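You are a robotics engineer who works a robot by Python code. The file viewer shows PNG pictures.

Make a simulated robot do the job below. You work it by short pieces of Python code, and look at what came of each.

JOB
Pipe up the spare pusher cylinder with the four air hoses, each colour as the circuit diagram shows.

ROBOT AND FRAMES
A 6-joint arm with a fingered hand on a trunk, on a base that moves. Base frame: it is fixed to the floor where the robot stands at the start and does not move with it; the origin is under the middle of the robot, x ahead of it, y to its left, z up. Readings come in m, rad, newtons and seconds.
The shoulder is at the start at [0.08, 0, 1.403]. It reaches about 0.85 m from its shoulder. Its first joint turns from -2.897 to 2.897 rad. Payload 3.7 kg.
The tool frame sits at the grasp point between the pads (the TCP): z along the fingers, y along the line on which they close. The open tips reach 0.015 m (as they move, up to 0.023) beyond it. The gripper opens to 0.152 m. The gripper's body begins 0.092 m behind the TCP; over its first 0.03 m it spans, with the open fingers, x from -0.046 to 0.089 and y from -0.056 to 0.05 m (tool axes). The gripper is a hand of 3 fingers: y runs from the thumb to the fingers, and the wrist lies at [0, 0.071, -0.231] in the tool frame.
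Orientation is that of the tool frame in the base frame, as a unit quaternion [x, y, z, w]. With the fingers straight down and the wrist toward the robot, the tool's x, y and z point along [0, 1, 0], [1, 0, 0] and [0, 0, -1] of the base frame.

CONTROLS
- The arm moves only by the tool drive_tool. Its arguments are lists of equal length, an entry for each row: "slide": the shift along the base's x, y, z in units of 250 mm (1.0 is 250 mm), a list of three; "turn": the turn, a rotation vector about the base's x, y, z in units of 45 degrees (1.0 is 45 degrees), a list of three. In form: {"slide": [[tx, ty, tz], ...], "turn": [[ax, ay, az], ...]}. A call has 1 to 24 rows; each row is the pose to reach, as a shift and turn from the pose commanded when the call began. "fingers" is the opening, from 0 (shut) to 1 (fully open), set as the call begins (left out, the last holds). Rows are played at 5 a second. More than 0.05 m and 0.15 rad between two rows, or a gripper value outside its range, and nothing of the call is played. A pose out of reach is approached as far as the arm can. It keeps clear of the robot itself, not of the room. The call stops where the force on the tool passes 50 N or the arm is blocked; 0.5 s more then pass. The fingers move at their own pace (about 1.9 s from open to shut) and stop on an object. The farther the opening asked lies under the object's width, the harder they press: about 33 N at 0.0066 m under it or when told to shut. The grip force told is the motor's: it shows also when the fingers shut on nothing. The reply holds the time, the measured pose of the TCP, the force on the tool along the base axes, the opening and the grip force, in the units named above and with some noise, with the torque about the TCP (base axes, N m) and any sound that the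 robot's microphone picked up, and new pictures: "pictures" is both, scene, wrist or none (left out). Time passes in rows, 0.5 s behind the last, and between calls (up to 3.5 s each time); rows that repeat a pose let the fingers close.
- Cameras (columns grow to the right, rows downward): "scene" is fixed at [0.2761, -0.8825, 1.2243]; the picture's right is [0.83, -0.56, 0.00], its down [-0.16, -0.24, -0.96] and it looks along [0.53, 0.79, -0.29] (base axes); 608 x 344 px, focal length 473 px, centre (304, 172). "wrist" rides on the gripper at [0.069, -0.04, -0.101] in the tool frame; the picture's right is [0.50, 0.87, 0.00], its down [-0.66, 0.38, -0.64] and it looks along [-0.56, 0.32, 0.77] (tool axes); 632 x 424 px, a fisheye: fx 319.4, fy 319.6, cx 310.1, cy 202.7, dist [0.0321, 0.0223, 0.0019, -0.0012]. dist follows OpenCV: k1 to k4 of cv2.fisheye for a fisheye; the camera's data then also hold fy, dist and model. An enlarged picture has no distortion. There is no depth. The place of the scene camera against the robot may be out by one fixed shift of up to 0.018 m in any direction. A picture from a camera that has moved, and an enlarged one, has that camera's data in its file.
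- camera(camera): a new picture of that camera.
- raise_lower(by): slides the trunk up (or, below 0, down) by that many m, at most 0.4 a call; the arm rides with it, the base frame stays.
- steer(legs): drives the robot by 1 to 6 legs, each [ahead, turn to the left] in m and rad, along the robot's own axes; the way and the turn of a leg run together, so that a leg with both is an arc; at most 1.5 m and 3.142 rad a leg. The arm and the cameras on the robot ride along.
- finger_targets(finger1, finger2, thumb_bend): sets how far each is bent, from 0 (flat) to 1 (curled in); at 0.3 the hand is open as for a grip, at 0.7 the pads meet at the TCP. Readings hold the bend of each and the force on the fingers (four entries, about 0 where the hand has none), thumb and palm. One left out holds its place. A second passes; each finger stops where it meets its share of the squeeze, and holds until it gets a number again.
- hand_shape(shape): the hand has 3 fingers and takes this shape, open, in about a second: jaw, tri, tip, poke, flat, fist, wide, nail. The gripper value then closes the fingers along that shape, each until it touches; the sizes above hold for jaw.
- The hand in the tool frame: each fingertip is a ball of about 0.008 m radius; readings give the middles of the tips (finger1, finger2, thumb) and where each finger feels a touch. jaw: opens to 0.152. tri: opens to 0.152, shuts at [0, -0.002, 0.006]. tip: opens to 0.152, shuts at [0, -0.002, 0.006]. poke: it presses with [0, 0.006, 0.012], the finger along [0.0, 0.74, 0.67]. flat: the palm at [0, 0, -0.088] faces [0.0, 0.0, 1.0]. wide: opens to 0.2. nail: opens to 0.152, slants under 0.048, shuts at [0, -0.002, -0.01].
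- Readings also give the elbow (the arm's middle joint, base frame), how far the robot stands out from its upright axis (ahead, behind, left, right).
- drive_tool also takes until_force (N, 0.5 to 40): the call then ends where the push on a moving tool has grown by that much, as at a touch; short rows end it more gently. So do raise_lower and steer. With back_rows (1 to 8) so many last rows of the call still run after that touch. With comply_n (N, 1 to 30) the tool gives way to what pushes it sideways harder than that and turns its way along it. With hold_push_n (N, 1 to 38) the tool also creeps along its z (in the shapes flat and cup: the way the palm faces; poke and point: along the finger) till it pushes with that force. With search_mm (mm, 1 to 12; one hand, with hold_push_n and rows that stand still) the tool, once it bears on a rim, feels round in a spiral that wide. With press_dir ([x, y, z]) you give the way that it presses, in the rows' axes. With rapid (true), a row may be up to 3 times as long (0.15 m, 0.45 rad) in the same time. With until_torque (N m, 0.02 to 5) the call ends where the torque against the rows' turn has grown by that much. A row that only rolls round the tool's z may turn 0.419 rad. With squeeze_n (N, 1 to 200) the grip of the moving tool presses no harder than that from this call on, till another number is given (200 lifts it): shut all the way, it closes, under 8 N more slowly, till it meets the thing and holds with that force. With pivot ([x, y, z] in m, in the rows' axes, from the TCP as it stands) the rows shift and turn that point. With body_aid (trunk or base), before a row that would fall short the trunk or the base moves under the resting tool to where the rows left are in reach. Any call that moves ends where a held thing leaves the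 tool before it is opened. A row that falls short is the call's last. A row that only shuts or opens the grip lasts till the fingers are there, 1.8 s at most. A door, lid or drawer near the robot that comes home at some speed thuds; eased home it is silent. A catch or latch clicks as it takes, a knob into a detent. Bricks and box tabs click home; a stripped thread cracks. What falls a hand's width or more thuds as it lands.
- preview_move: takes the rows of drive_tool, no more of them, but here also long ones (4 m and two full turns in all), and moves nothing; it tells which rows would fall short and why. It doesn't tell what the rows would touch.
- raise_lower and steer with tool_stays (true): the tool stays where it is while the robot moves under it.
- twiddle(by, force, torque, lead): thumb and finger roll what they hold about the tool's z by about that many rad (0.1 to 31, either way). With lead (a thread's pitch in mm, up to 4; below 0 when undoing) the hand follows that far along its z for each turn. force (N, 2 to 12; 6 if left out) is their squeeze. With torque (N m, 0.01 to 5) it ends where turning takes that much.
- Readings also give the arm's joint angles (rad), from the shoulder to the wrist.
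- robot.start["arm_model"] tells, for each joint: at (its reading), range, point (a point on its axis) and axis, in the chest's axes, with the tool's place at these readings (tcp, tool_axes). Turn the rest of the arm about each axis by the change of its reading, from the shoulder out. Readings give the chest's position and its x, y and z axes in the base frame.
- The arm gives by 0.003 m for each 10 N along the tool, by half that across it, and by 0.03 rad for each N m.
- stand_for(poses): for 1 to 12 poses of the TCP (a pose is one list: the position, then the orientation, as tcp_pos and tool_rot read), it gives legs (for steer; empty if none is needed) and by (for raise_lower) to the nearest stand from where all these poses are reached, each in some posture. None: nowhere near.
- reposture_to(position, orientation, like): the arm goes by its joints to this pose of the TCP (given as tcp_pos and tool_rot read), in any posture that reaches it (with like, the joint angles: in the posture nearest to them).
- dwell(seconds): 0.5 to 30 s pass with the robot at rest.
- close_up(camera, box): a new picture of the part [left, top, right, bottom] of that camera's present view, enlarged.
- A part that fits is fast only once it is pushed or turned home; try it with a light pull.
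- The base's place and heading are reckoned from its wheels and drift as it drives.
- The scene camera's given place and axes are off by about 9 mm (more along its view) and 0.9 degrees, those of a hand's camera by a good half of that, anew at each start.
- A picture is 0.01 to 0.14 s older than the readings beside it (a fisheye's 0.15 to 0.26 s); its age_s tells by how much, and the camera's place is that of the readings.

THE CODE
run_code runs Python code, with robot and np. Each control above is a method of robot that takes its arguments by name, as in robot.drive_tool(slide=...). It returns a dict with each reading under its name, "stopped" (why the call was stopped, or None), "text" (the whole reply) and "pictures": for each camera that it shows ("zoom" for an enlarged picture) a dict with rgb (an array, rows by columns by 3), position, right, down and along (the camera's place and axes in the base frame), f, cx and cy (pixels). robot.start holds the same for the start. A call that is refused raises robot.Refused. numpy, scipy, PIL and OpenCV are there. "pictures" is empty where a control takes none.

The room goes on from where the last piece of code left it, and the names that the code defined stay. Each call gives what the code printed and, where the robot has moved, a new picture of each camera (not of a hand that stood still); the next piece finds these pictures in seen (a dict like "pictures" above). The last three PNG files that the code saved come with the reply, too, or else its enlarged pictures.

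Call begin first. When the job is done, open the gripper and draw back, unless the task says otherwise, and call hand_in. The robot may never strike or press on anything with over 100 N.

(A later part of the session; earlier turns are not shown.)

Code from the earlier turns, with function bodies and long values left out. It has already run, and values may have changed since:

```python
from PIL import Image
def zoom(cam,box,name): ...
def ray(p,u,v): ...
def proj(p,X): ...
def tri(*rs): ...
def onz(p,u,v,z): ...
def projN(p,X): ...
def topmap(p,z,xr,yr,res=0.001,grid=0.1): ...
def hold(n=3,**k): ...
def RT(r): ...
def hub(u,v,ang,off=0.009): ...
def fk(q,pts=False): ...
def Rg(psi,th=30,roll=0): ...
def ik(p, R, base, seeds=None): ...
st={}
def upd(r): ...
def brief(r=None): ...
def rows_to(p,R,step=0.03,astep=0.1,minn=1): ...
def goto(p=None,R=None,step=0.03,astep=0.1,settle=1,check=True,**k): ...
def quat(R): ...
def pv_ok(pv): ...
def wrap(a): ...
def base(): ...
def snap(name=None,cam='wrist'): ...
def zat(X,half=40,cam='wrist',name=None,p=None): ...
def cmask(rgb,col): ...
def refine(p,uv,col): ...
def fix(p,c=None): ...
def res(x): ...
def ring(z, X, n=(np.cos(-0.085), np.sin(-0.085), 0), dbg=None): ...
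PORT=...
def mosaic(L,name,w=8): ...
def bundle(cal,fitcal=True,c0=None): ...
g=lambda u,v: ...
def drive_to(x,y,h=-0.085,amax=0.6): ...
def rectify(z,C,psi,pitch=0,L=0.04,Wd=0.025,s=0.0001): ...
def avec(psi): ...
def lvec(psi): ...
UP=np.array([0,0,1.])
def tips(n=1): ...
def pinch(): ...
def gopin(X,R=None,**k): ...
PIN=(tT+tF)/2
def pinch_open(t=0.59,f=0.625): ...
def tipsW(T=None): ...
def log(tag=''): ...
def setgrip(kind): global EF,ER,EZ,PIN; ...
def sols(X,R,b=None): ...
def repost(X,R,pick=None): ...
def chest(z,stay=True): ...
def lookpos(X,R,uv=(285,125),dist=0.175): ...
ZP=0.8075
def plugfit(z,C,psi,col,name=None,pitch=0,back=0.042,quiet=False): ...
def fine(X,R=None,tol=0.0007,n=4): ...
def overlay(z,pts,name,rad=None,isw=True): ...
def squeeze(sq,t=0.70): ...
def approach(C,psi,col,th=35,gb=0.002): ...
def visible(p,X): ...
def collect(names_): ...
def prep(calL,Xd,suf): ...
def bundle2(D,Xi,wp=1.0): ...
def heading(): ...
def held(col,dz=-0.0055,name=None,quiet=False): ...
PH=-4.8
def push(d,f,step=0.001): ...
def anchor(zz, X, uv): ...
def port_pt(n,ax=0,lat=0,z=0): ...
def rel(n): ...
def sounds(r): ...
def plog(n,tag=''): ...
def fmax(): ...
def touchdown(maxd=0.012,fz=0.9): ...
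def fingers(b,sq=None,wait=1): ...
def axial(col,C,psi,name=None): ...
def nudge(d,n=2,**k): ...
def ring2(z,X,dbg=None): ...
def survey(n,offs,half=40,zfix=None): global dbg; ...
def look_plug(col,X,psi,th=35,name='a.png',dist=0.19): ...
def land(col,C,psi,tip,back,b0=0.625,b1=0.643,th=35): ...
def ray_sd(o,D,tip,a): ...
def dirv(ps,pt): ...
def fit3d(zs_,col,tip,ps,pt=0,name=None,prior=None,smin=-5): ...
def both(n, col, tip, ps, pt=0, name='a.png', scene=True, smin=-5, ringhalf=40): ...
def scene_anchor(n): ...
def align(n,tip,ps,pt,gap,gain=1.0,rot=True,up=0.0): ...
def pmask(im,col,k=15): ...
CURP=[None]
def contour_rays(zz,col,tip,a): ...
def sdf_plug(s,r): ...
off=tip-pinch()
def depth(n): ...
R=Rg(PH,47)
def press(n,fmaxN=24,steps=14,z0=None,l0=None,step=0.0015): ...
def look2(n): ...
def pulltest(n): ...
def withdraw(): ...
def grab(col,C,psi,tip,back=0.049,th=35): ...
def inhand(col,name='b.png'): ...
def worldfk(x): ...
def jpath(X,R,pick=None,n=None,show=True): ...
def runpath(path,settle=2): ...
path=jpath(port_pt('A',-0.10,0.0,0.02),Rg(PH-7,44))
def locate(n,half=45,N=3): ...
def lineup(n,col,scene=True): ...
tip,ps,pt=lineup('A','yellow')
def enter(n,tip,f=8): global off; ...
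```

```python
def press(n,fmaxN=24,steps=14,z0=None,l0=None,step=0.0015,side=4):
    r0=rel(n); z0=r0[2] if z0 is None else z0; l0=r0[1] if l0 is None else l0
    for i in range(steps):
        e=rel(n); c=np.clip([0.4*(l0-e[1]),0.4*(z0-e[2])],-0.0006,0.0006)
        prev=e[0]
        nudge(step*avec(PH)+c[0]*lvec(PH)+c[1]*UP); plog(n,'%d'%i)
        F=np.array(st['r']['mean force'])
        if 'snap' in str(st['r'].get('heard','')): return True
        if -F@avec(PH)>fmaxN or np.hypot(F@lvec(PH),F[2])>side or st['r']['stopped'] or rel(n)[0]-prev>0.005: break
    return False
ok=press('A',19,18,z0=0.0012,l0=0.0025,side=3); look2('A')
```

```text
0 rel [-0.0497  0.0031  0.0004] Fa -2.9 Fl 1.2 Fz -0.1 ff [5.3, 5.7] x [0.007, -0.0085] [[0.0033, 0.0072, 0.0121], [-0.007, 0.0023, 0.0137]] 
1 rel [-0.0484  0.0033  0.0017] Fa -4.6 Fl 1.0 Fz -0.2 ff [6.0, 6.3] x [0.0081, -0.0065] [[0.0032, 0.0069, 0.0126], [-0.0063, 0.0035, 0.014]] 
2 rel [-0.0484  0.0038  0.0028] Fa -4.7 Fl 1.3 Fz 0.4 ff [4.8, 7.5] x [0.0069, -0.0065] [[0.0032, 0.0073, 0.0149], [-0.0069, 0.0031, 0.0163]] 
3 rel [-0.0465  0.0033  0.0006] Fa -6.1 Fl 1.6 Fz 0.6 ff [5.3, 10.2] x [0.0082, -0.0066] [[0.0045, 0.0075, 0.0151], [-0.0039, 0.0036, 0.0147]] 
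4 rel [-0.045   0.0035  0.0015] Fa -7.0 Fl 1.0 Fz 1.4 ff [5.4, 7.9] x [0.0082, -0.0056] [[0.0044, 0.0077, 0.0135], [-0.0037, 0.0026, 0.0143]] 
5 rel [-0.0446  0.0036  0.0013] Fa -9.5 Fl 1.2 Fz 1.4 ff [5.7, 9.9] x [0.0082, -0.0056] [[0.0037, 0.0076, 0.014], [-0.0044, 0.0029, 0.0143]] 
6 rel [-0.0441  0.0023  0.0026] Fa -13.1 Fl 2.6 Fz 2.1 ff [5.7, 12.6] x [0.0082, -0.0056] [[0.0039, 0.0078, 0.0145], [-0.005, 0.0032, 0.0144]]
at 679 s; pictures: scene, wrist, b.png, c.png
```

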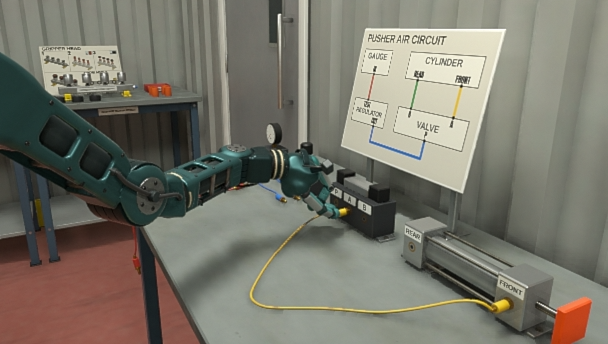

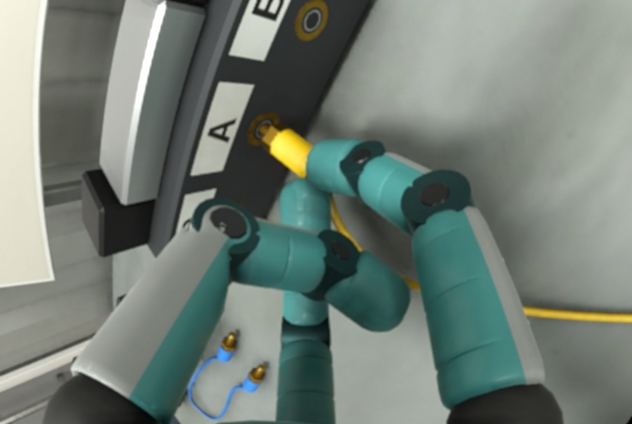

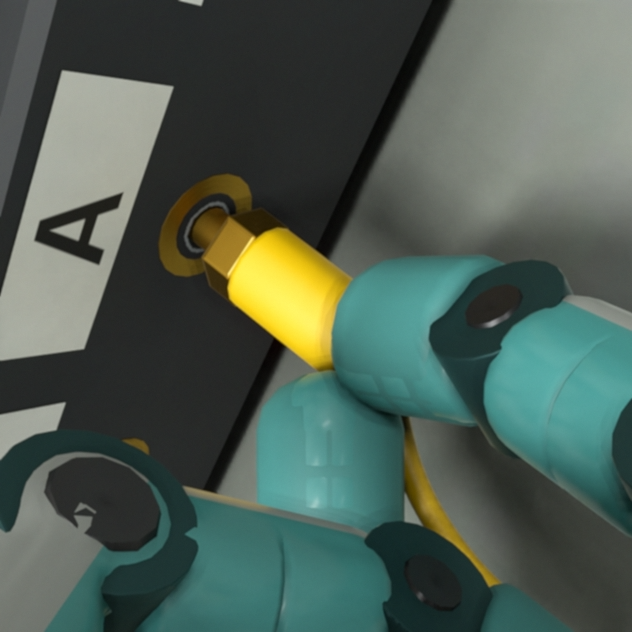

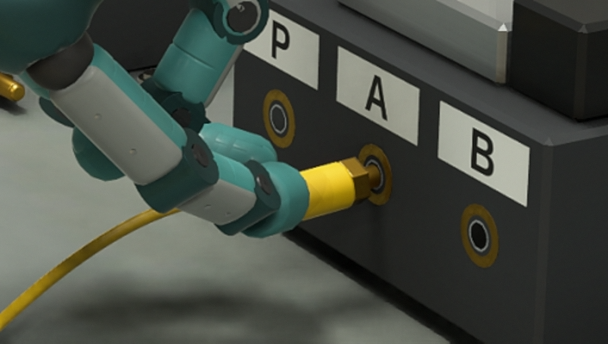

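```python
def unload(n):
    for i in range(10):
        F=np.array(st['r']['mean force'])
        if -F@avec(PH)<2.5: break
        nudge(-min(0.003,0.0005*(-F@avec(PH)))*avec(PH))
    plog(n,'unloaded')
def regrip(n,col,th=47,scene=True):
    unload(n); fingers(0.625,20); R=Rg(PH,th)
    gopin(port_pt(n,-0.052,0,0.001),R,step=0.005,astep=0.04,settle=2)
    CURP[0]=n; tip,ps,pt=both(n,col,port_pt(n,0.008),PH,0,smin=12,scene=scene); d=(tip-PORT[n])@avec(PH)
    print(fine(port_pt(n,d-0.0545,0,0.0),R,n=6),rel(n))
    fingers(0.66,12); fingers(0.71,8,3); plog(n); fingers(0.72,20,1); plog(n)
regrip('A','yellow'); look2('A')
```

```text
unloaded rel [-0.0451  0.0008  0.0021] Fa -1.4 Fl 2.7 Fz 1.8 ff [4.2, 7.1] x [0.0082, -0.0056] [[0.004, 0.0084, 0.0141], [-0.0027, 0.0039, 0.0135]] 
tip ax 8.4 lat -0.7 up 0.9 mm, yaw 0.3 pitch 1.2 rms 0.26 [178, 78] shift [-0.2966 -1.4949 -1.1156] ring [0.7962 1.7744 0.6083]
[ 0.001  -0.     -0.0018] [-0.0472 -0.0001  0.0018]
 rel [-0.0467  0.0007  0.001 ] Fa -2.4 Fl -0.1 Fz -0.2 ff [3.1, 0.0] x [0.0089, -0.0098] [[0.0031, 0.0055, 0.0101], None] 
 rel [-0.0467  0.0005  0.001 ] Fa -2.4 Fl -0.9 Fz 0.3 ff [8.5, 3.2] x [0.0059, -0.0092] [[0.0022, 0.0063, 0.0116], [-0.0038, 0.0068, 0.0101]]
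at 696 s; pictures: scene, wrist, a.png, b.png, c.png
```

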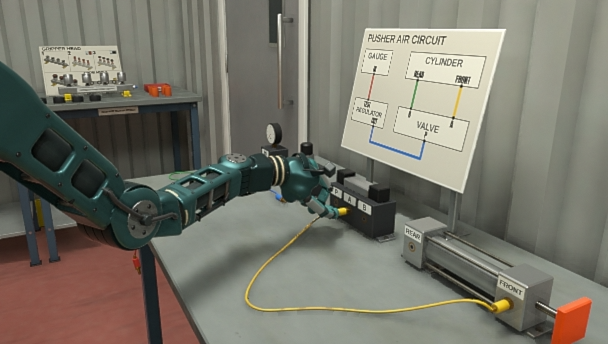

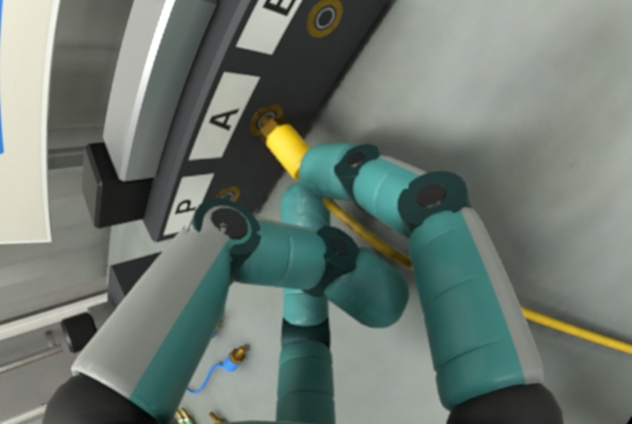

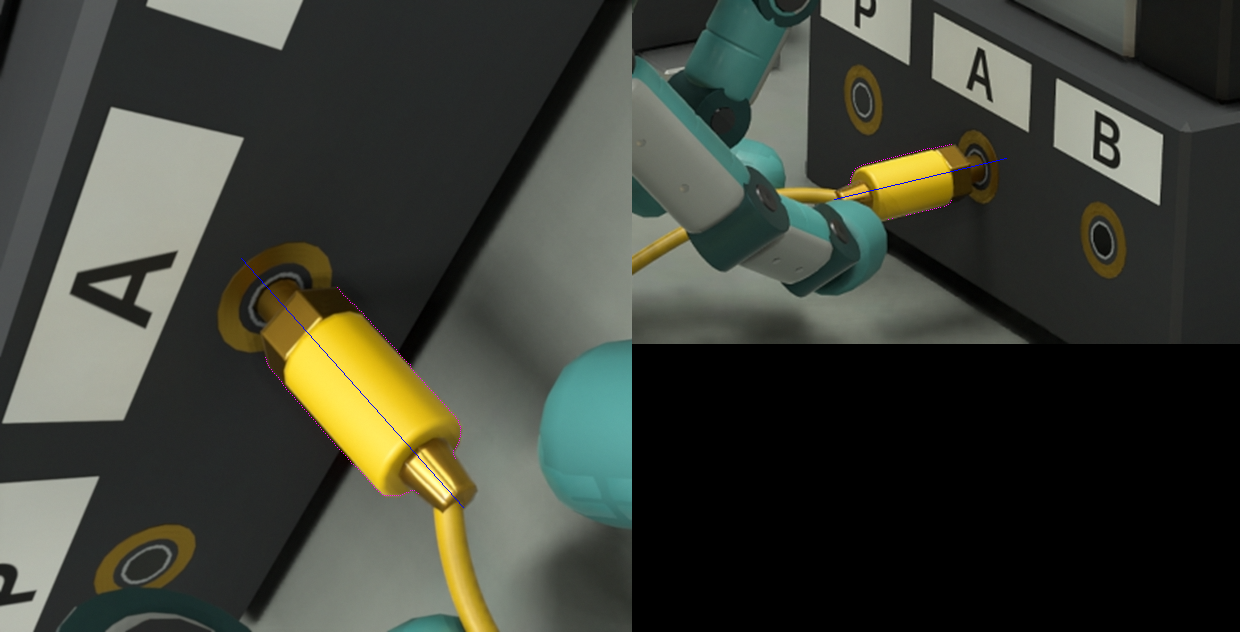

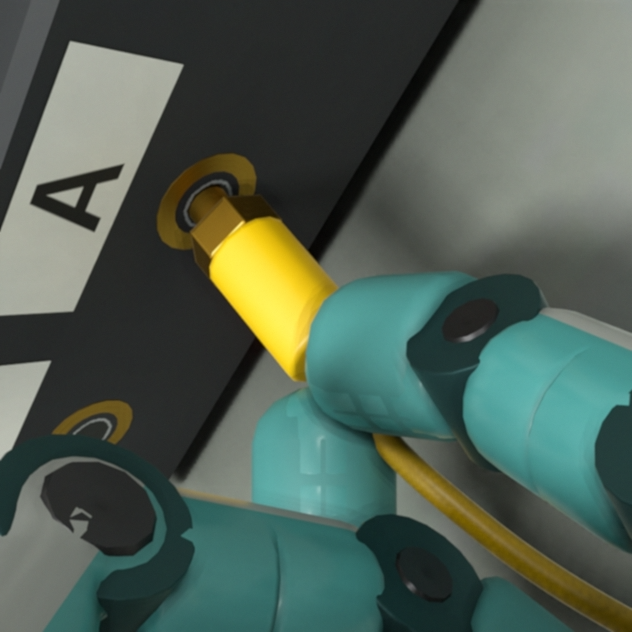

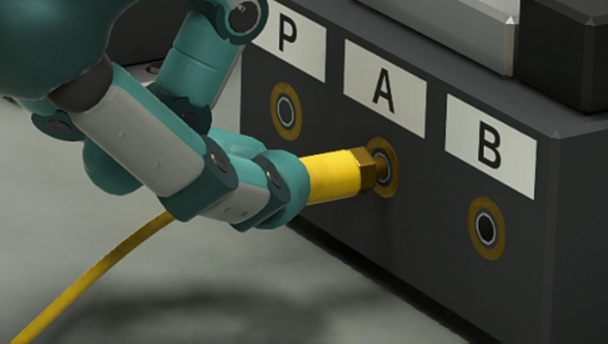

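```python
ok=press('A',21,16,z0=0.0,l0=-0.0008,side=4); print(ok); look2('A')
```

```text
0 rel [-0.0468  0.0017  0.0007] Fa -5.2 Fl -1.1 Fz -0.3 ff [9.7, 3.7] x [0.0059, -0.0092] [[0.0017, 0.005, 0.0122], [-0.0027, 0.0065, 0.0097]] 
1 rel [-0.0465  0.0009 -0.0007] Fa -7.1 Fl -0.8 Fz -0.1 ff [10.4, 3.7] x [0.0059, -0.0092] [[0.0018, 0.0042, 0.011], [-0.0032, 0.0061, 0.0093]] 
2 rel [-0.0457  0.0001  0.0013] Fa -9.1 Fl -0.5 Fz -0.1 ff [11.0, 3.7] x [0.0059, -0.0092] [[0.0019, 0.0046, 0.0118], [-0.0024, 0.0071, 0.0084]] 
3 rel [-0.0451 -0.0004 -0.0001] Fa -10.0 Fl -0.1 Fz 0.4 ff [11.4, 3.9] x [0.0059, -0.0092] [[0.0023, 0.005, 0.0119], [-0.0033, 0.0073, 0.0092]] 
4 rel [-0.0427 -0.0012  0.0003] Fa -10.2 Fl -0.3 Fz 0.5 ff [10.9, 3.4] x [0.0075, -0.0072] [[0.0031, 0.0053, 0.0113], [-0.003, 0.0058, 0.0098]] 
5 rel [-0.0422 -0.0009  0.0002] Fa -12.4 Fl -0.4 Fz 0.5 ff [12.7, 4.1] x [0.0075, -0.0072] [[0.0041, 0.004, 0.0118], [-0.0045, 0.0043, 0.0105]] 
6 rel [-0.0412 -0.0008 -0.0001] Fa -13.4 Fl -0.0 Fz 2.3 ff [10.7, 4.9] x [0.0075, -0.0077] [[0.0039, 0.0048, 0.012], [-0.0038, 0.0056, 0.0112]] 
NUDGE None {'heard': 'snap'}
7 rel [-0.0394  0.0002 -0.0009] Fa -13.6 Fl -0.3 Fz 2.1 ff [12.2, 3.9] x [0.0075, -0.0079] [[0.0047, 0.0039, 0.0117], [-0.0057, 0.0035, 0.012]] {'heard': 'snap'}
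True
at 704 s; pictures: scene, wrist, b.png, c.png
```

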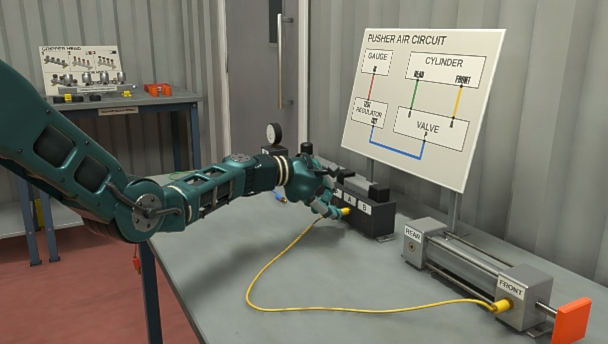

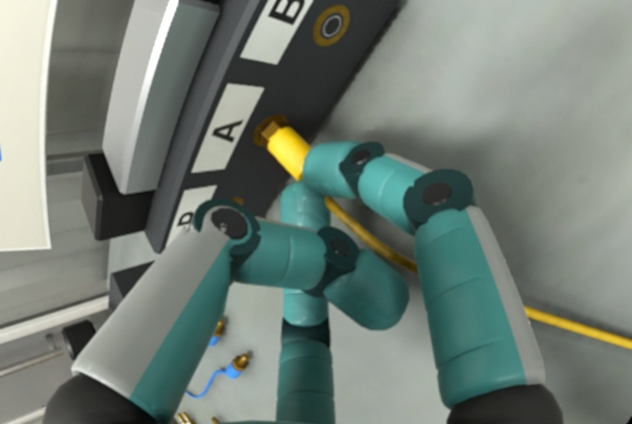

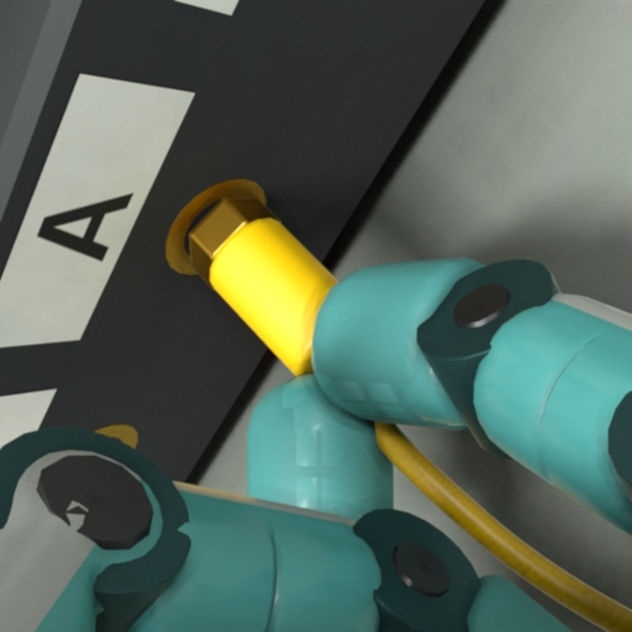

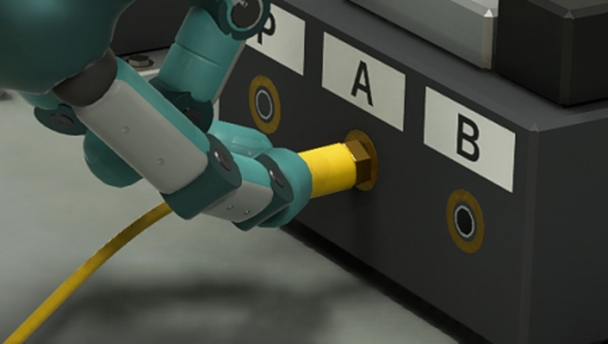

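```python
nudge(0.0015*avec(PH)); plog('A','extra')
pulltest('A')
fingers(0.61,20); nudge(-0.008*avec(PH)+0.004*UP,3); look2('A')
```

```text
extra rel [-0.0389  0.0004 -0.0005] Fa -15.8 Fl -1.0 Fz 1.6 ff [13.5, 4.1] x [0.0075, -0.0079] [[0.0053, 0.0031, 0.0122], [-0.0049, 0.0042, 0.0121]] 
pull rel [-0.039   0.0003 -0.0004] Fa -10.5 Fl -0.2 Fz 1.1 ff [10.4, 4.0] x [0.0075, -0.0079] [[0.0052, 0.0039, 0.0116], [-0.0052, 0.0045, 0.0127]] 
pull rel [-0.0391  0.0002 -0.0004] Fa -7.2 Fl 0.8 Fz 1.4 ff [8.5, 3.7] x [0.0075, -0.0079] [[0.0029, 0.0047, 0.0105], [-0.0041, 0.0043, 0.0118]] 
pull rel [-0.0396 -0.0001 -0.0004] Fa -2.3 Fl 1.9 Fz 1.9 ff [7.3, 3.6] x [0.0075, -0.0079] [[0.003, 0.0061, 0.0112], [-0.0037, 0.0045, 0.0104]] 
pull rel [-0.0391 -0.0013  0.0017] Fa 0.8 Fl 2.0 Fz 2.3 ff [7.1, 3.3] x [0.0075, -0.0079] [[0.0021, 0.0057, 0.0098], [-0.0024, 0.0056, 0.0086]] 
pull rel [-0.0404 -0.0013 -0.0002] Fa 5.5 Fl 2.8 Fz 1.8 ff [5.8, 3.8] x [0.0075, -0.0079] [[0.0018, 0.0057, 0.0113], [-0.0018, 0.0058, 0.0098]]
at 713 s; pictures: scene, wrist, b.png, c.png
```

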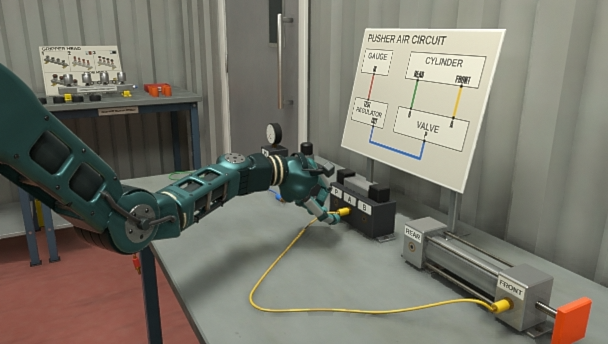

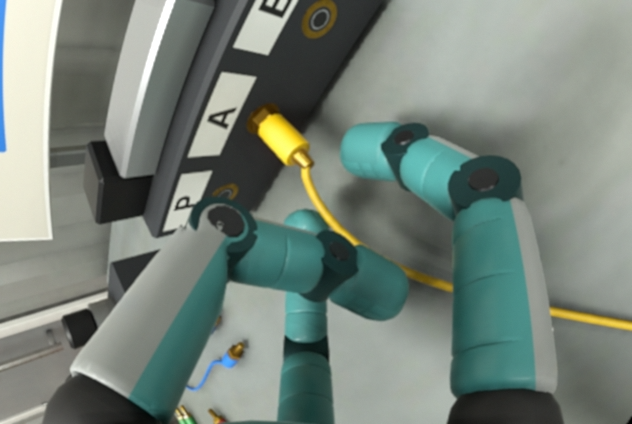

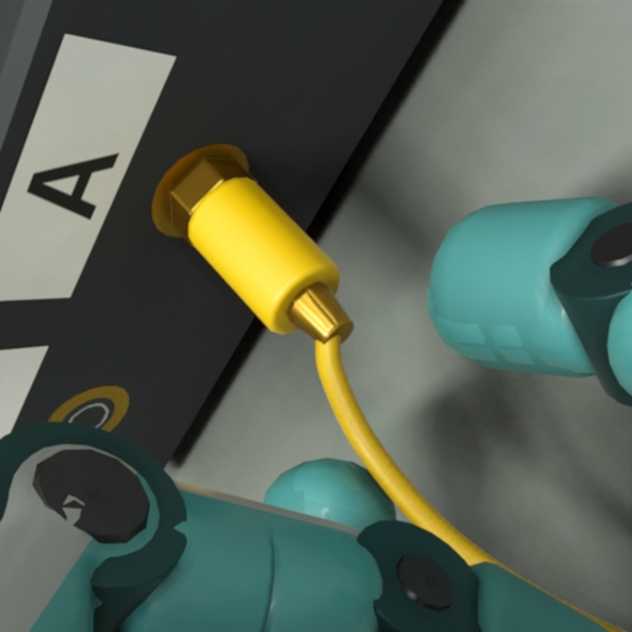

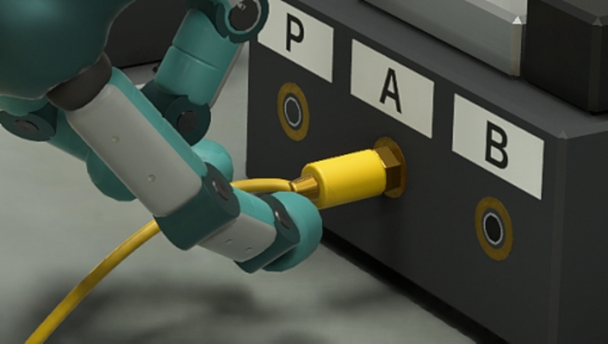

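```python
withdraw()
b0=(0.205,0.03,-0.085)
for nm,X,ps,th,czs in [('g1',[0.83,0.354,0.81],-5,35,(1.2,1.26)),('lift',[0.76,0.33,1.28],-5,35,(1.42,1.47)),('mid',[0.74,0.05,1.28],-5,35,(1.47,)),('right',[0.74,-0.15,1.28],-5,35,(1.47,)),('REAR',[0.86,-0.345,0.842],-5,47,(1.18,1.24)),('B',[0.87,-0.187,0.842],-5,47,(1.2,1.26))]:
    for cz in czs: print(nm,cz,[np.round(x,2).tolist() for x in sols(X,Rg(ps,th),b0+(cz,))])
```

```text
pin [ 0.8259 -0.1262  0.9246] F [-0.14, -0.01, 0.4] f1 [0.0442 0.0253 0.0063] f2 [-0.0432  0.0245  0.006 ] th [ 0.      0.0303 -0.0397] ff [0.0, 0.0] 0.0 Wz [0.9119 0.9128 0.94  ] 
g1 1.2 [[-0.85, 0.66, 1.1, -1.09, -0.96, -2.01], [-0.85, 0.66, 1.1, 2.05, 0.96, 1.13]]
g1 1.26 [[-0.85, 0.68, 0.84, -1.27, -0.87, -1.73], [-0.85, 0.68, 0.84, 1.87, 0.87, 1.41]]
lift 1.42 [[-0.92, 0.86, 1.8, -0.88, -1.53, -2.76]]
lift 1.47 [[-0.92, 0.74, 1.79, -0.89, -1.45, -2.67]]
mid 1.47 []
right 1.47 []
REAR 1.18 [[0.68, 0.67, 1.12, -1.91, 0.73, -1.17], [0.68, 0.67, 1.12, 1.23, -0.73, 1.97]]
REAR 1.24 [[0.68, 0.68, 0.87, -1.63, 0.68, -1.53], [0.68, 0.68, 0.87, 1.51, -0.68, 1.61]]
B 1.2 [[0.39, 0.39, 1.55, -2.36, 0.56, -0.72], [0.39, 0.39, 1.55, 0.79, -0.56, 2.42]]
B 1.26 [[0.39, 0.36, 1.35, -2.03, 0.44, -1.09], [0.39, 0.36, 1.35, 1.11, -0.44, 2.05]]
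at 720 s; pictures: scene, wrist, a.png
```

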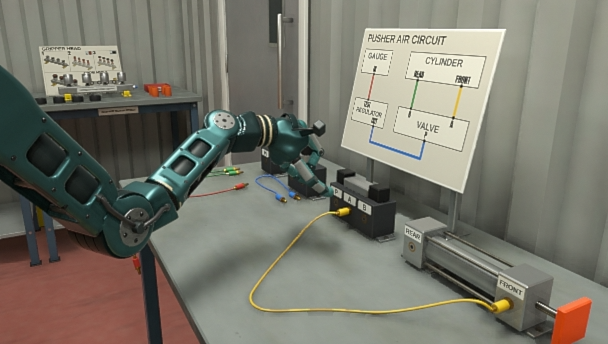

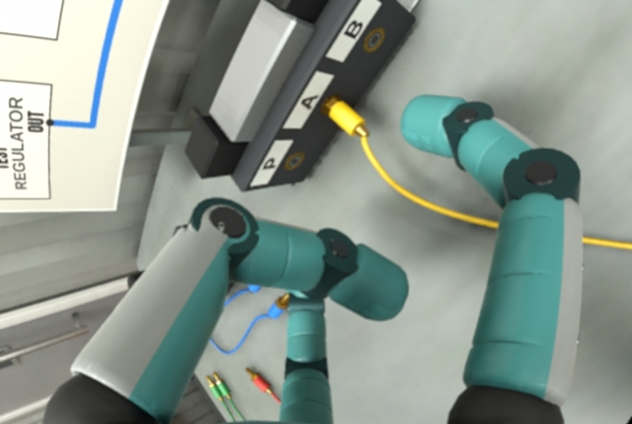

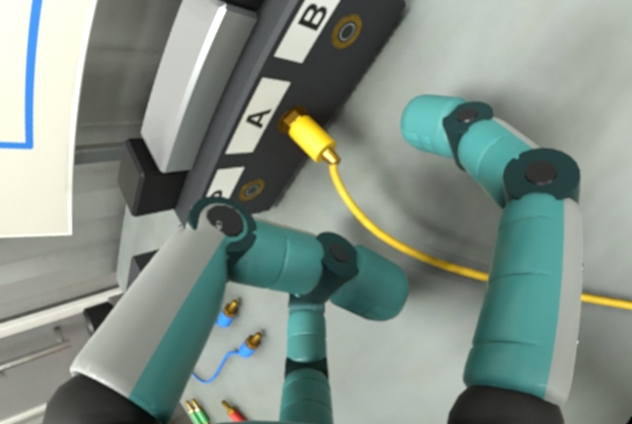

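```python
fingers(0.625,20)
gopin([0.76,-0.12,0.97],Rg(-5,45),step=0.02); chest(1.36,False); brief()
drive_to(0.2,0.03); brief(); print(base())
X=np.array([0.846,0.353,ZP]); R=Rg(-5,35)
Xl=lookpos(X,R,(290,115),0.19)+R@PIN
repost(Xl+UP*0.12,R,pick=lambda x:(x[3]>0)*10+(x[4]>0)*5); brief()
```

```text
Traceback (most recent call last):
  File "code91", line 3, in <module>
    gopin([0.76,-0.12,0.97],Rg(-5,45),step=0.02); chest(1.36,False); brief()
    ~~~~~^^^^^^^^^^^^^^^^^^^^^^^^^^^^^^^^^^^^^^^
  File "code21", line 12, in gopin
    return goto(np.array(X)-R@PIN,R,**k)
  File "code9", line 19, in goto
    if 'short' in pv['text'] and not pv_ok(pv): raise Exception(pv['text'])
                                                ^^^^^^^^^^^^^^^^^^^^^^^^^^^
Exception: would fall short: row 4 (row 4: joint 5 at its end (1 is at the shoulder); short by 0.012 m and 0.017 rad; another posture of the arm reaches the last pose; with body_aid the robot looks for a place from which the rows are in reach)
fingertips at the last pose, as now bent (base frame): [[0.758, -0.139, 0.968], [0.761, -0.099, 0.968], [0.714, -0.115, 0.988]]
at 722 s; pictures: scene, wrist
```

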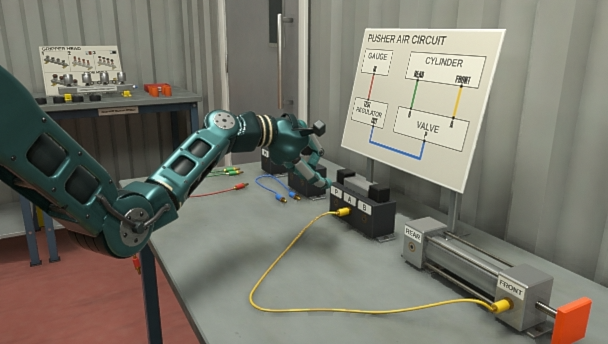

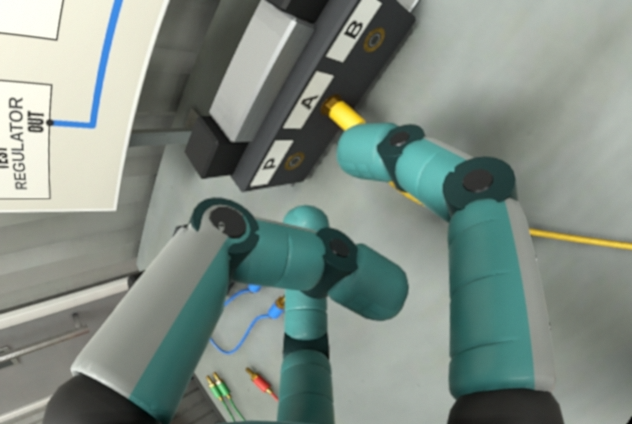

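```python
chest(1.43,False); brief()
fam2=lambda x:(x[3]>0)*10+(x[4]>0)*5
fam1=lambda x:(x[3]<0)*10+(x[4]>0)*5
repost([0.72,-0.16,1.12],Rg(-8,35),pick=fam2); brief()
drive_to(0.2,0.03); brief(); print(base())
X=np.array([0.846,0.353,ZP]); R=Rg(-5,35)
Xl=lookpos(X,R,(290,115),0.19)+R@PIN
gopin(Xl+UP*0.22,R); chest(1.25,False); brief()
```

```text
t 724.6 p [0.8295, -0.1255, 1.1279] F [-0.3, -0.4, 0.2] q [-0.627, 0.55, 0.0, 1.452, 2.178, 0.764, 0.845] bend [0.62, 0.62, 1.0] ff [0.0, 0.1, 0.0, 0.0, 0.0, 0.0] stop None {}
to [-0.66  0.39  1.92 -0.73 -1.19 -2.61]
t 729.1 p [0.7238, -0.1614, 1.1289] F [0.8, 0.1, -0.3] q [-0.663, 0.394, 0.0, 1.915, -0.731, -1.189, -2.606] bend [0.62, 0.62, 1.0] ff [0.0, 0.0, 0.0, 0.0, 0.0, 0.1] stop None {}
[[0.0, -0.58], [-0.298, 0.0], [0.0, 1.2], [0.34, 0.0], [0.0, -0.6]]
t 739.5 p [0.8007, 0.1956, 1.1291] F [0.6, -0.2, -0.4] q [-0.663, 0.396, 0.0, 1.913, -0.731, -1.189, -2.604] bend [0.62, 0.62, 1.0] ff [0.0, 0.1, 0.0, 0.0, 0.0, 0.0] stop None {}
(0.2098, 0.0261, -0.107, 1.4292)
t 744.1 p [0.7975, 0.3533, 0.9082] F [0.3, -0.2, 0.4] q [-0.937, 0.59, 0.0, 1.381, -1.028, -1.114, -2.185] bend [0.62, 0.62, 1.0] ff [0.0, 0.0, 0.0, 0.0, 0.0, 0.1] stop None {}
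at 744 s; pictures: scene, wrist
```

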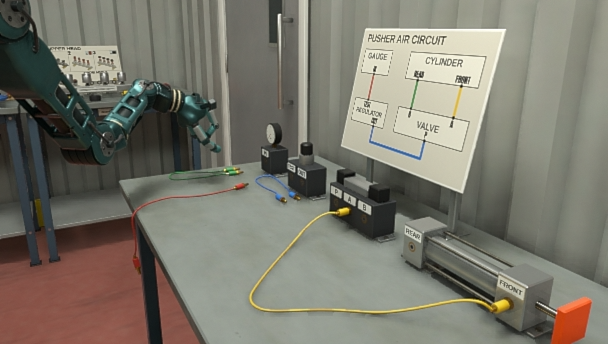

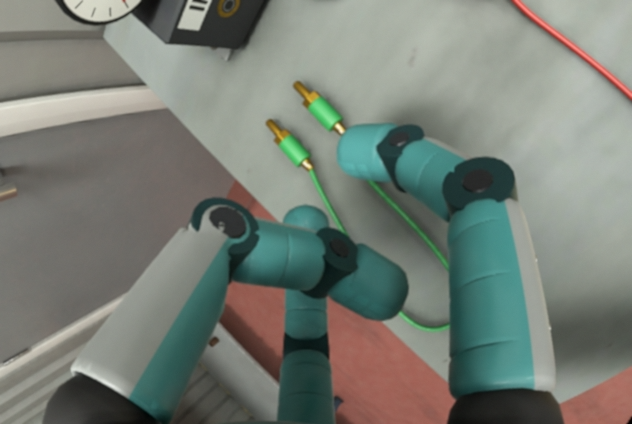

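```python
p=fix(snap()); X=onz(p,323,112,ZP); print(X)
C,psi,tip=look_plug('green',X,-6,name='b.png')
C,psi,tip=grab('green',C,psi,tip,back=0.0485); brief()
```

```text
[0.846  0.3568 0.8075]
plug C [0.8467 0.3576 0.8075] psi -11.5 tip [0.8786 0.3511 0.8075] w stem 6.56 body 14.46 n 95/169
PIN behind tip 48.3 mm, rear lateral -3.3 mm, yaw -0.3
PIN behind tip 48.3 mm, rear lateral -3.3 mm, yaw -0.2
PIN behind tip 49.0 mm, rear lateral 0.6 mm, yaw -0.2
down pin [0.8304 0.3577 0.8108] F [-0.17, 0.36, 2.12] f1 [0.0167 0.0105 0.0057] f2 [-0.0169  0.0102  0.0062] th [-0.0004  0.0285 -0.0404] ff [1.1, 1.1] 0.1 Wz [0.8095 0.8092 0.837 ] [[0.0127, 0.0125, 0.0154], [-0.0129, 0.0122, 0.0159], None]
PIN behind tip 48.0 mm, rear lateral -0.2 mm, yaw -0.2
closed pin [0.8306 0.3589 0.8103] F [-0.85, 0.13, 0.98] f1 [0.0128 0.0063 0.0068] f2 [-0.0132  0.0072  0.0071] th [ 0.0005  0.0299 -0.0408] ff [1.4, 1.5] 0.0 Wz [0.8105 0.8097 0.836 ] [[0.0068, 0.0061, 0.0105], [-0.007, 0.0068, 0.012], None]
PIN behind tip 50.3 mm, rear lateral -1.1 mm, yaw -0.6
t 761.6 p [0.8352, 0.358, 0.8197] F [-0.85, 0.13, 0.98] q [-0.913, 0.777, 0.0, 0.686, -1.33, -1.0, -1.613] bend [0.66, 0.66, 1.0] ff [1.4, 1.5, 0.0, 0.0, 0.0, 0.0] stop None {}
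at 762 s; pictures: scene, wrist, b.png, a.png
```

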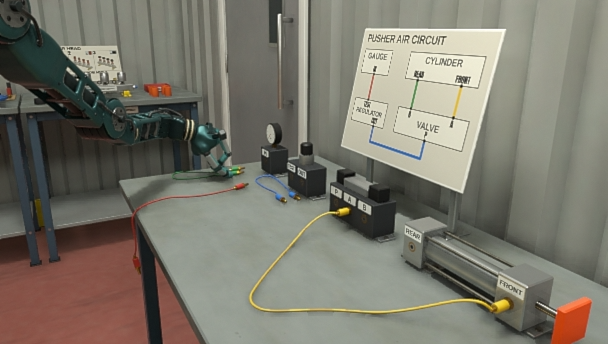

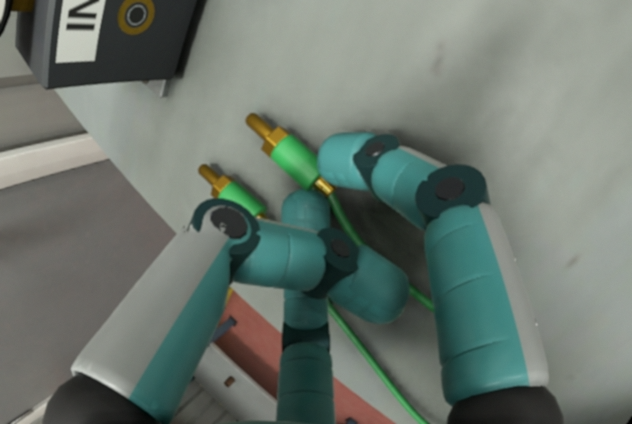

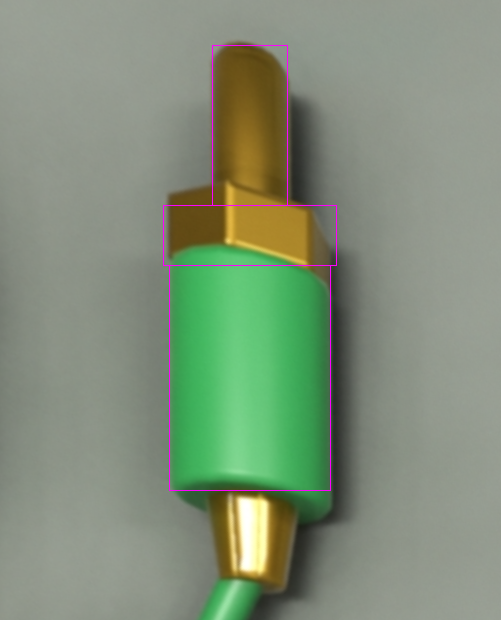

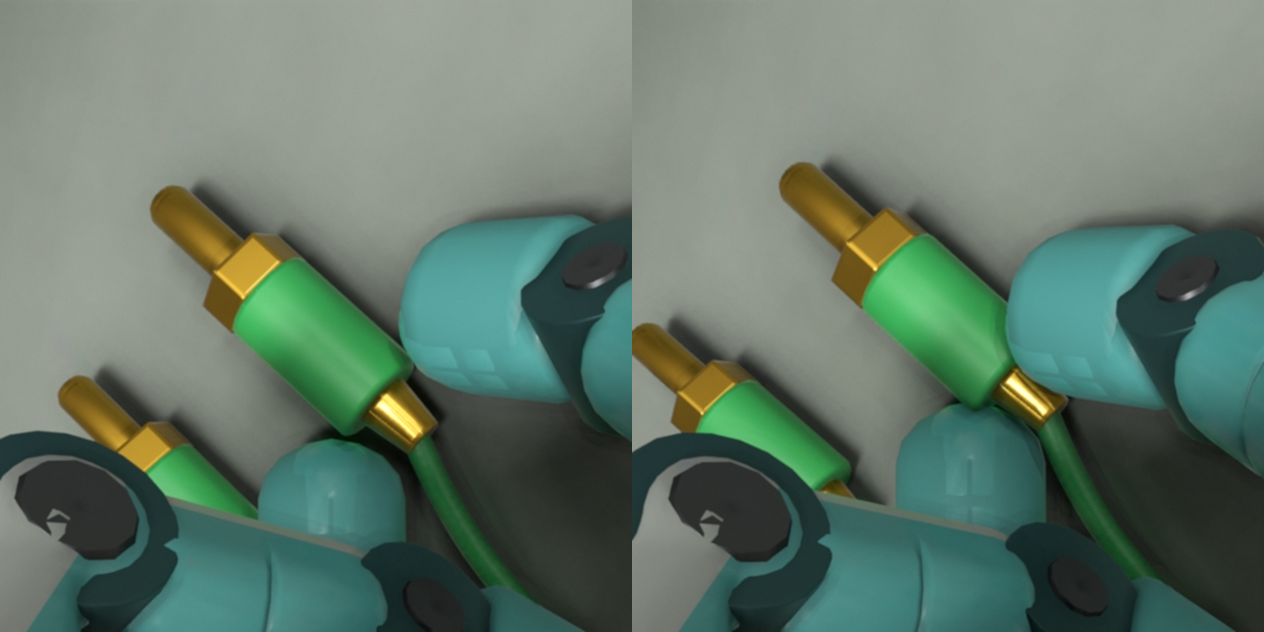

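```python
def reclose(col,C,psi,back=0.052):
    fingers(0.648,12); nudge([0,0,0.001],1)
    for i in range(4):
        C,psi,tip,ax,lat,z=axial(col,C,psi); e=(ax-back)*avec(psi)+lat*lvec(psi)
        if abs(ax-back)<0.001 and abs(lat)<0.0012: break
        nudge(e,1)
    touchdown(); log('down')
    fingers(0.675,12); log(); touchdown(); log('down')
    fingers(0.70,12,2); log('closed'); C,psi,tip,ax,lat,zb=axial(col,C,psi); Image.fromarray(zb['rgb']).save('a.png')
    return C,psi,tip
C,psi,tip=reclose('green',C,psi)
```

```text
PIN behind tip 49.9 mm, rear lateral -3.0 mm, yaw 2.0
PIN behind tip 52.2 mm, rear lateral 0.1 mm, yaw 2.0
down pin [0.8284 0.3567 0.8108] F [-0.63, 0.23, 2.03] f1 [0.0129 0.0086 0.0062] f2 [-0.0132  0.0084  0.0072] th [ 0.      0.0295 -0.0403] ff [0.9, 0.8] 0.0 Wz [0.8102 0.8095 0.8363] [[0.0096, 0.0112, 0.0169], [-0.01, 0.011, 0.0173], None]
 pin [0.8281 0.3555 0.8108] F [0.22, 0.3, -0.17] f1 [0.0121 0.0072 0.0063] f2 [-0.0114  0.0078  0.0072] th [ 0.0004  0.028  -0.0422] ff [0.0, 0.1] 0.0 Wz [0.8109 0.8098 0.8387] 
down pin [0.8278 0.3545 0.8089] F [0.39, -0.01, 1.96] f1 [0.0121 0.0072 0.0063] f2 [-0.0114  0.0078  0.0072] th [-0.0003  0.0281 -0.0445] ff [1.4, 1.2] 0.1 Wz [0.809  0.8079 0.8386] [[0.0085, 0.0101, 0.016], [-0.0075, 0.0096, 0.0161], None]
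closed pin [0.8264 0.3559 0.8102] F [-0.56, 0.9, 3.16] f1 [0.0093 0.0055 0.0068] f2 [-0.0093  0.0044  0.0067] th [ 0.0001  0.0283 -0.0445] ff [4.7, 5.8] 0.0 Wz [0.8109 0.8116 0.8397] [[0.0034, 0.0065, 0.0091], [-0.0043, 0.0069, 0.0127], None]
PIN behind tip 56.4 mm, rear lateral -1.8 mm, yaw 3.4
at 777 s; pictures: scene, wrist, a.png
```

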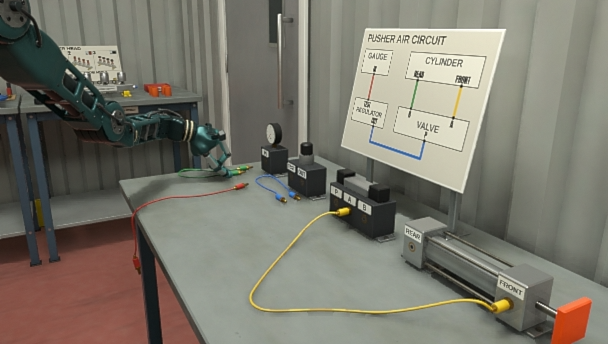

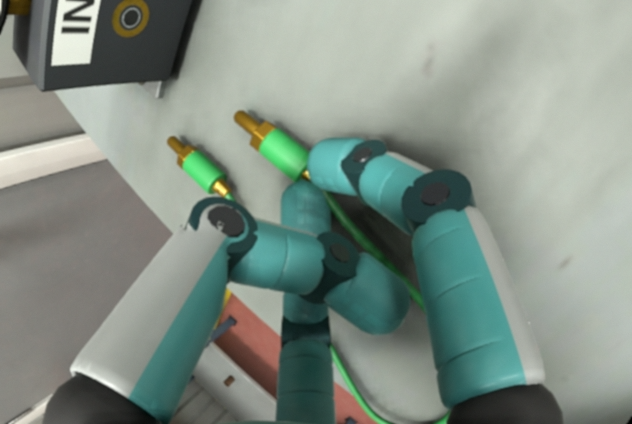

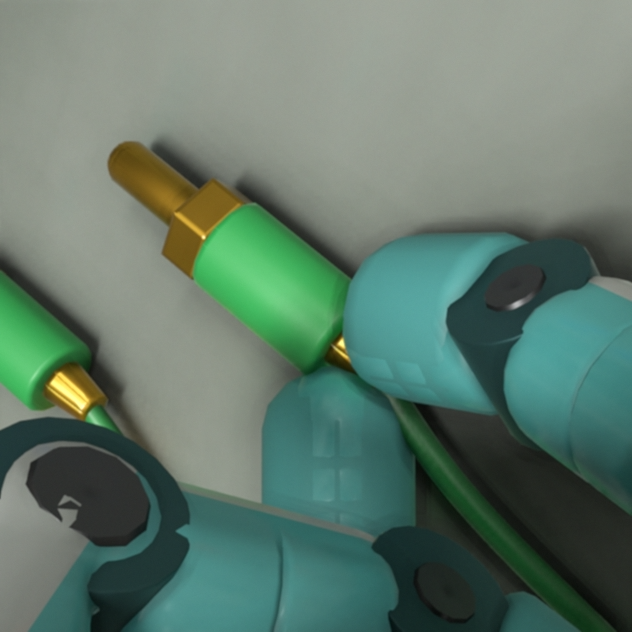

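```python
fingers(0.705,15); log('sq')
nudge([0,0,0.01],4); log('lift')
nudge([0,0,0.03],6); log('lift'); inhand('green')
gopin([0.79,0.335,0.97],Rg(-12,35),step=0.012); log()
chest(1.39,False); log(); brief(); zs=zoom('scene',[120,20,330,200],'a.png')
```

```text
sq pin [0.8278 0.3553 0.8084] F [0.64, -0.56, 2.59] f1 [0.0077 0.0037 0.0065] f2 [-0.0101  0.0061  0.0071] th [ 0.0004  0.0277 -0.0435] ff [6.3, 6.8] 0.0 Wz [0.8104 0.8085 0.8375] [[0.0016, 0.005, 0.0089], [-0.0051, 0.0067, 0.0106], None]
lift pin [0.8268 0.3566 0.8174] F [-0.33, 0.36, 0.01] f1 [0.0077 0.0037 0.0065] f2 [-0.0101  0.0061  0.0071] th [ 0.0004  0.0277 -0.0435] ff [5.3, 4.3] 0.0 Wz [0.8194 0.8175 0.8465] [[0.0021, 0.0059, 0.0082], [-0.0038, 0.0063, 0.0083], None]
lift pin [0.8271 0.3556 0.8477] F [0.07, 0.31, -0.7] f1 [0.0077 0.0037 0.0065] f2 [-0.0101  0.0061  0.0071] th [ 0.0004  0.0277 -0.0435] ff [5.2, 4.3] 0.1 Wz [0.8497 0.8478 0.8768] [[0.003, 0.0061, 0.008], [-0.0034, 0.0059, 0.0092], None]
in hand: tip ax 49.2 lat 2.4 up -2.3, yaw 13.8 pitch -20.7 rms 0.22 [125]
 pin [0.7886 0.3342 0.9699] F [-1.1, -1.0, -0.1] f1 [0.0077 0.0037 0.0065] f2 [-0.0101  0.0061  0.0071] th [ 0.0004  0.0277 -0.0435] ff [5.2, 4.2] 0.0 Wz [0.9718 0.97   0.999 ] [[0.0015, 0.0057, 0.0075], [-0.0044, 0.0058, 0.0087], None]
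 pin [0.7896 0.3346 1.1099] F [-0.3, -0.3, 0.3] f1 [0.0077 0.0037 0.0065] f2 [-0.0101  0.0061  0.0071] th [ 0.0004  0.0277 -0.0435] ff [5.2, 4.2] 0.1 Wz [1.1118 1.11   1.139 ] [[0.003, 0.0065, 0.0078], [-0.0042, 0.0061, 0.0087], None]
t 787.5 p [0.7942, 0.3336, 1.1193] F [-0.3, -0.3, 0.3] q [-0.942, 0.682, 0.0, 1.497, -1.047, -1.325, -2.316] bend [0.7, 0.68, 1.0] ff [5.2, 4.2, 0.0, 0.0, 0.1, 0.0] stop None {}
at 788 s; pictures: scene, wrist, b.png, a.png
```

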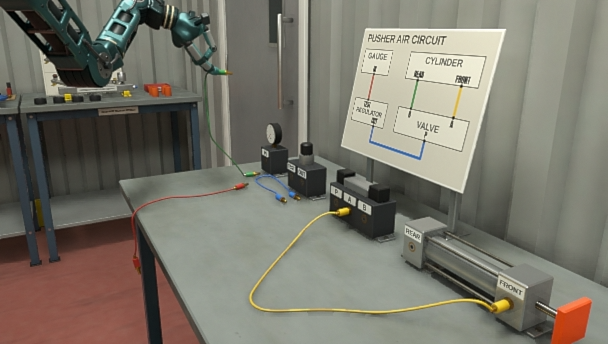

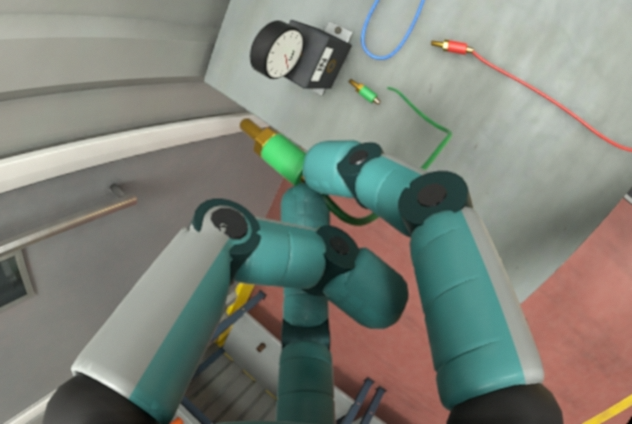

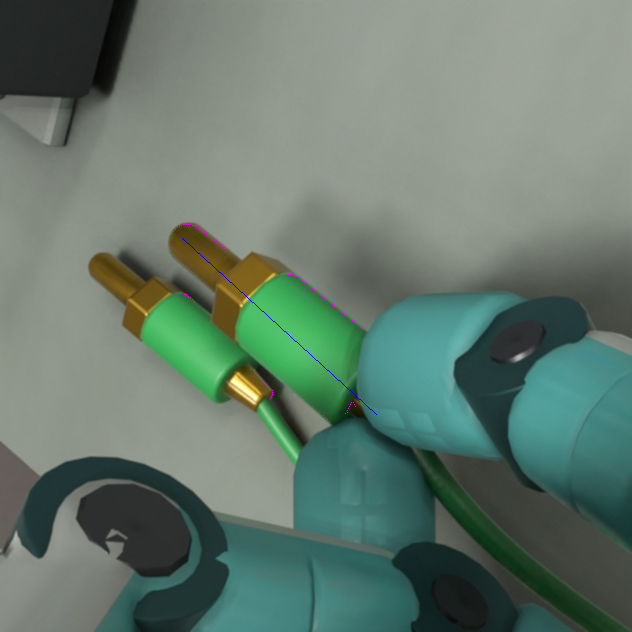

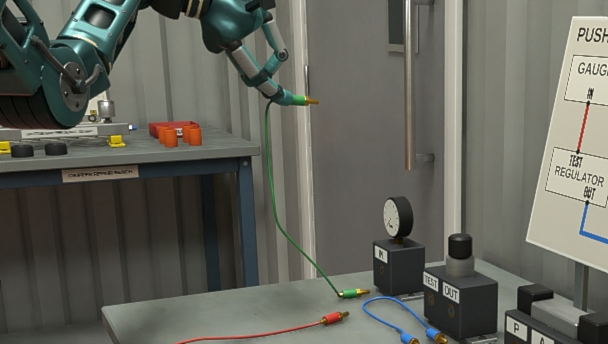

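```python
upd(robot.dwell(seconds=1.0))
z=zoom('wrist',[340,60,420,140],'a.png'); z=zoom('scene',[215,150,275,185],'b.png')
```

```text
at 791 s; pictures: scene, wrist, a.png, b.png
```

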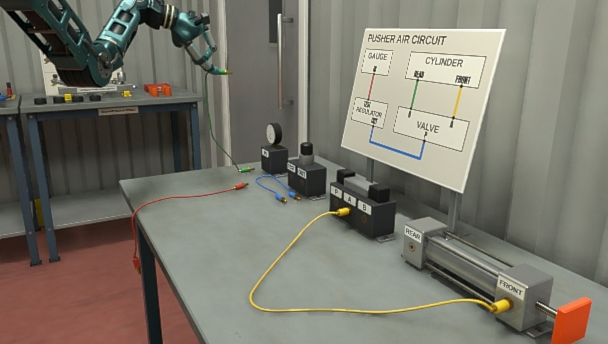

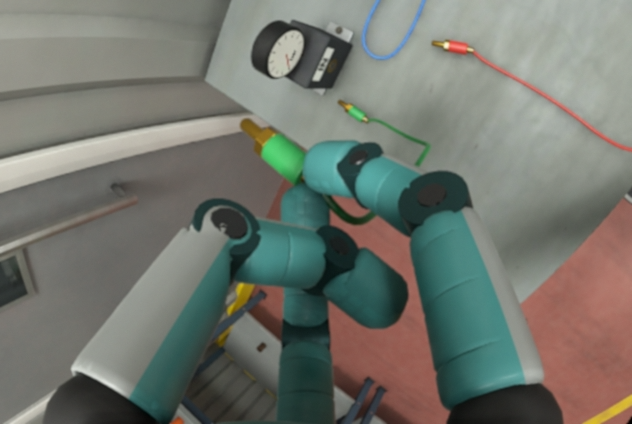

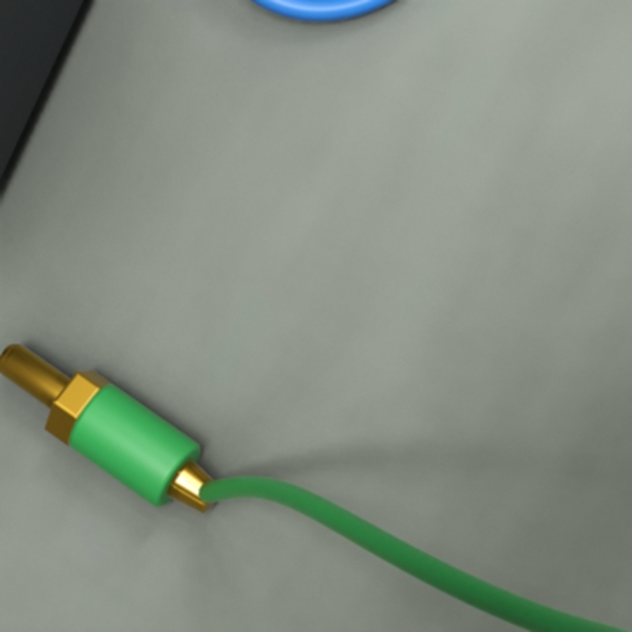

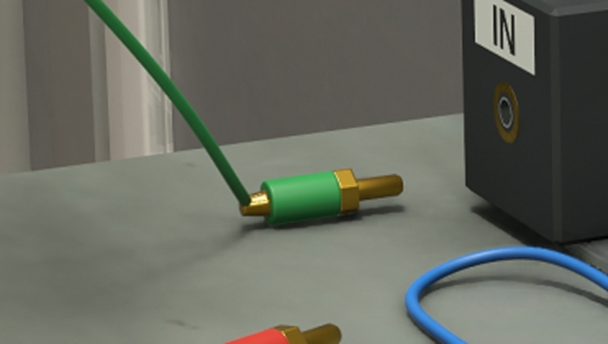

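```python
chest(1.47,False); log()
gopin([0.775,0.33,1.265],Rg(-8,40),step=0.01); upd(robot.dwell(seconds=2)); log(); brief()
z=zoom('scene',[170,100,300,200],'a.png')
```

```text
pin [0.7894 0.3348 1.1901] F [0.0, -0.2, 0.3] f1 [0.0077 0.0037 0.0065] f2 [-0.0101  0.0061  0.0071] th [ 0.0004  0.0277 -0.0435] ff [5.1, 4.1] 0.1 Wz [1.1921 1.1902 1.2192] [[0.0027, 0.0065, 0.0089], [-0.0042, 0.0058, 0.0093], None]
 pin [0.776  0.3313 1.2658] F [-0.04, 0.16, -0.39] f1 [0.0077 0.0037 0.0065] f2 [-0.0101  0.0061  0.0071] th [ 0.0004  0.0277 -0.0435] ff [5.0, 4.1] 0.1 Wz [1.2681 1.2662 1.291 ] [[0.002, 0.0064, 0.0086], [-0.0036, 0.0061, 0.009], None]
t 796.5 p [0.7798, 0.3308, 1.2755] F [-0.04, 0.16, -0.39] q [-0.969, 0.702, 0.0, 1.724, -1.018, -1.349, -2.536] bend [0.7, 0.68, 1.0] ff [5.0, 4.1, 0.1, 0.0, 0.1, 0.0] stop None {}
at 797 s; pictures: scene, wrist, a.png
```

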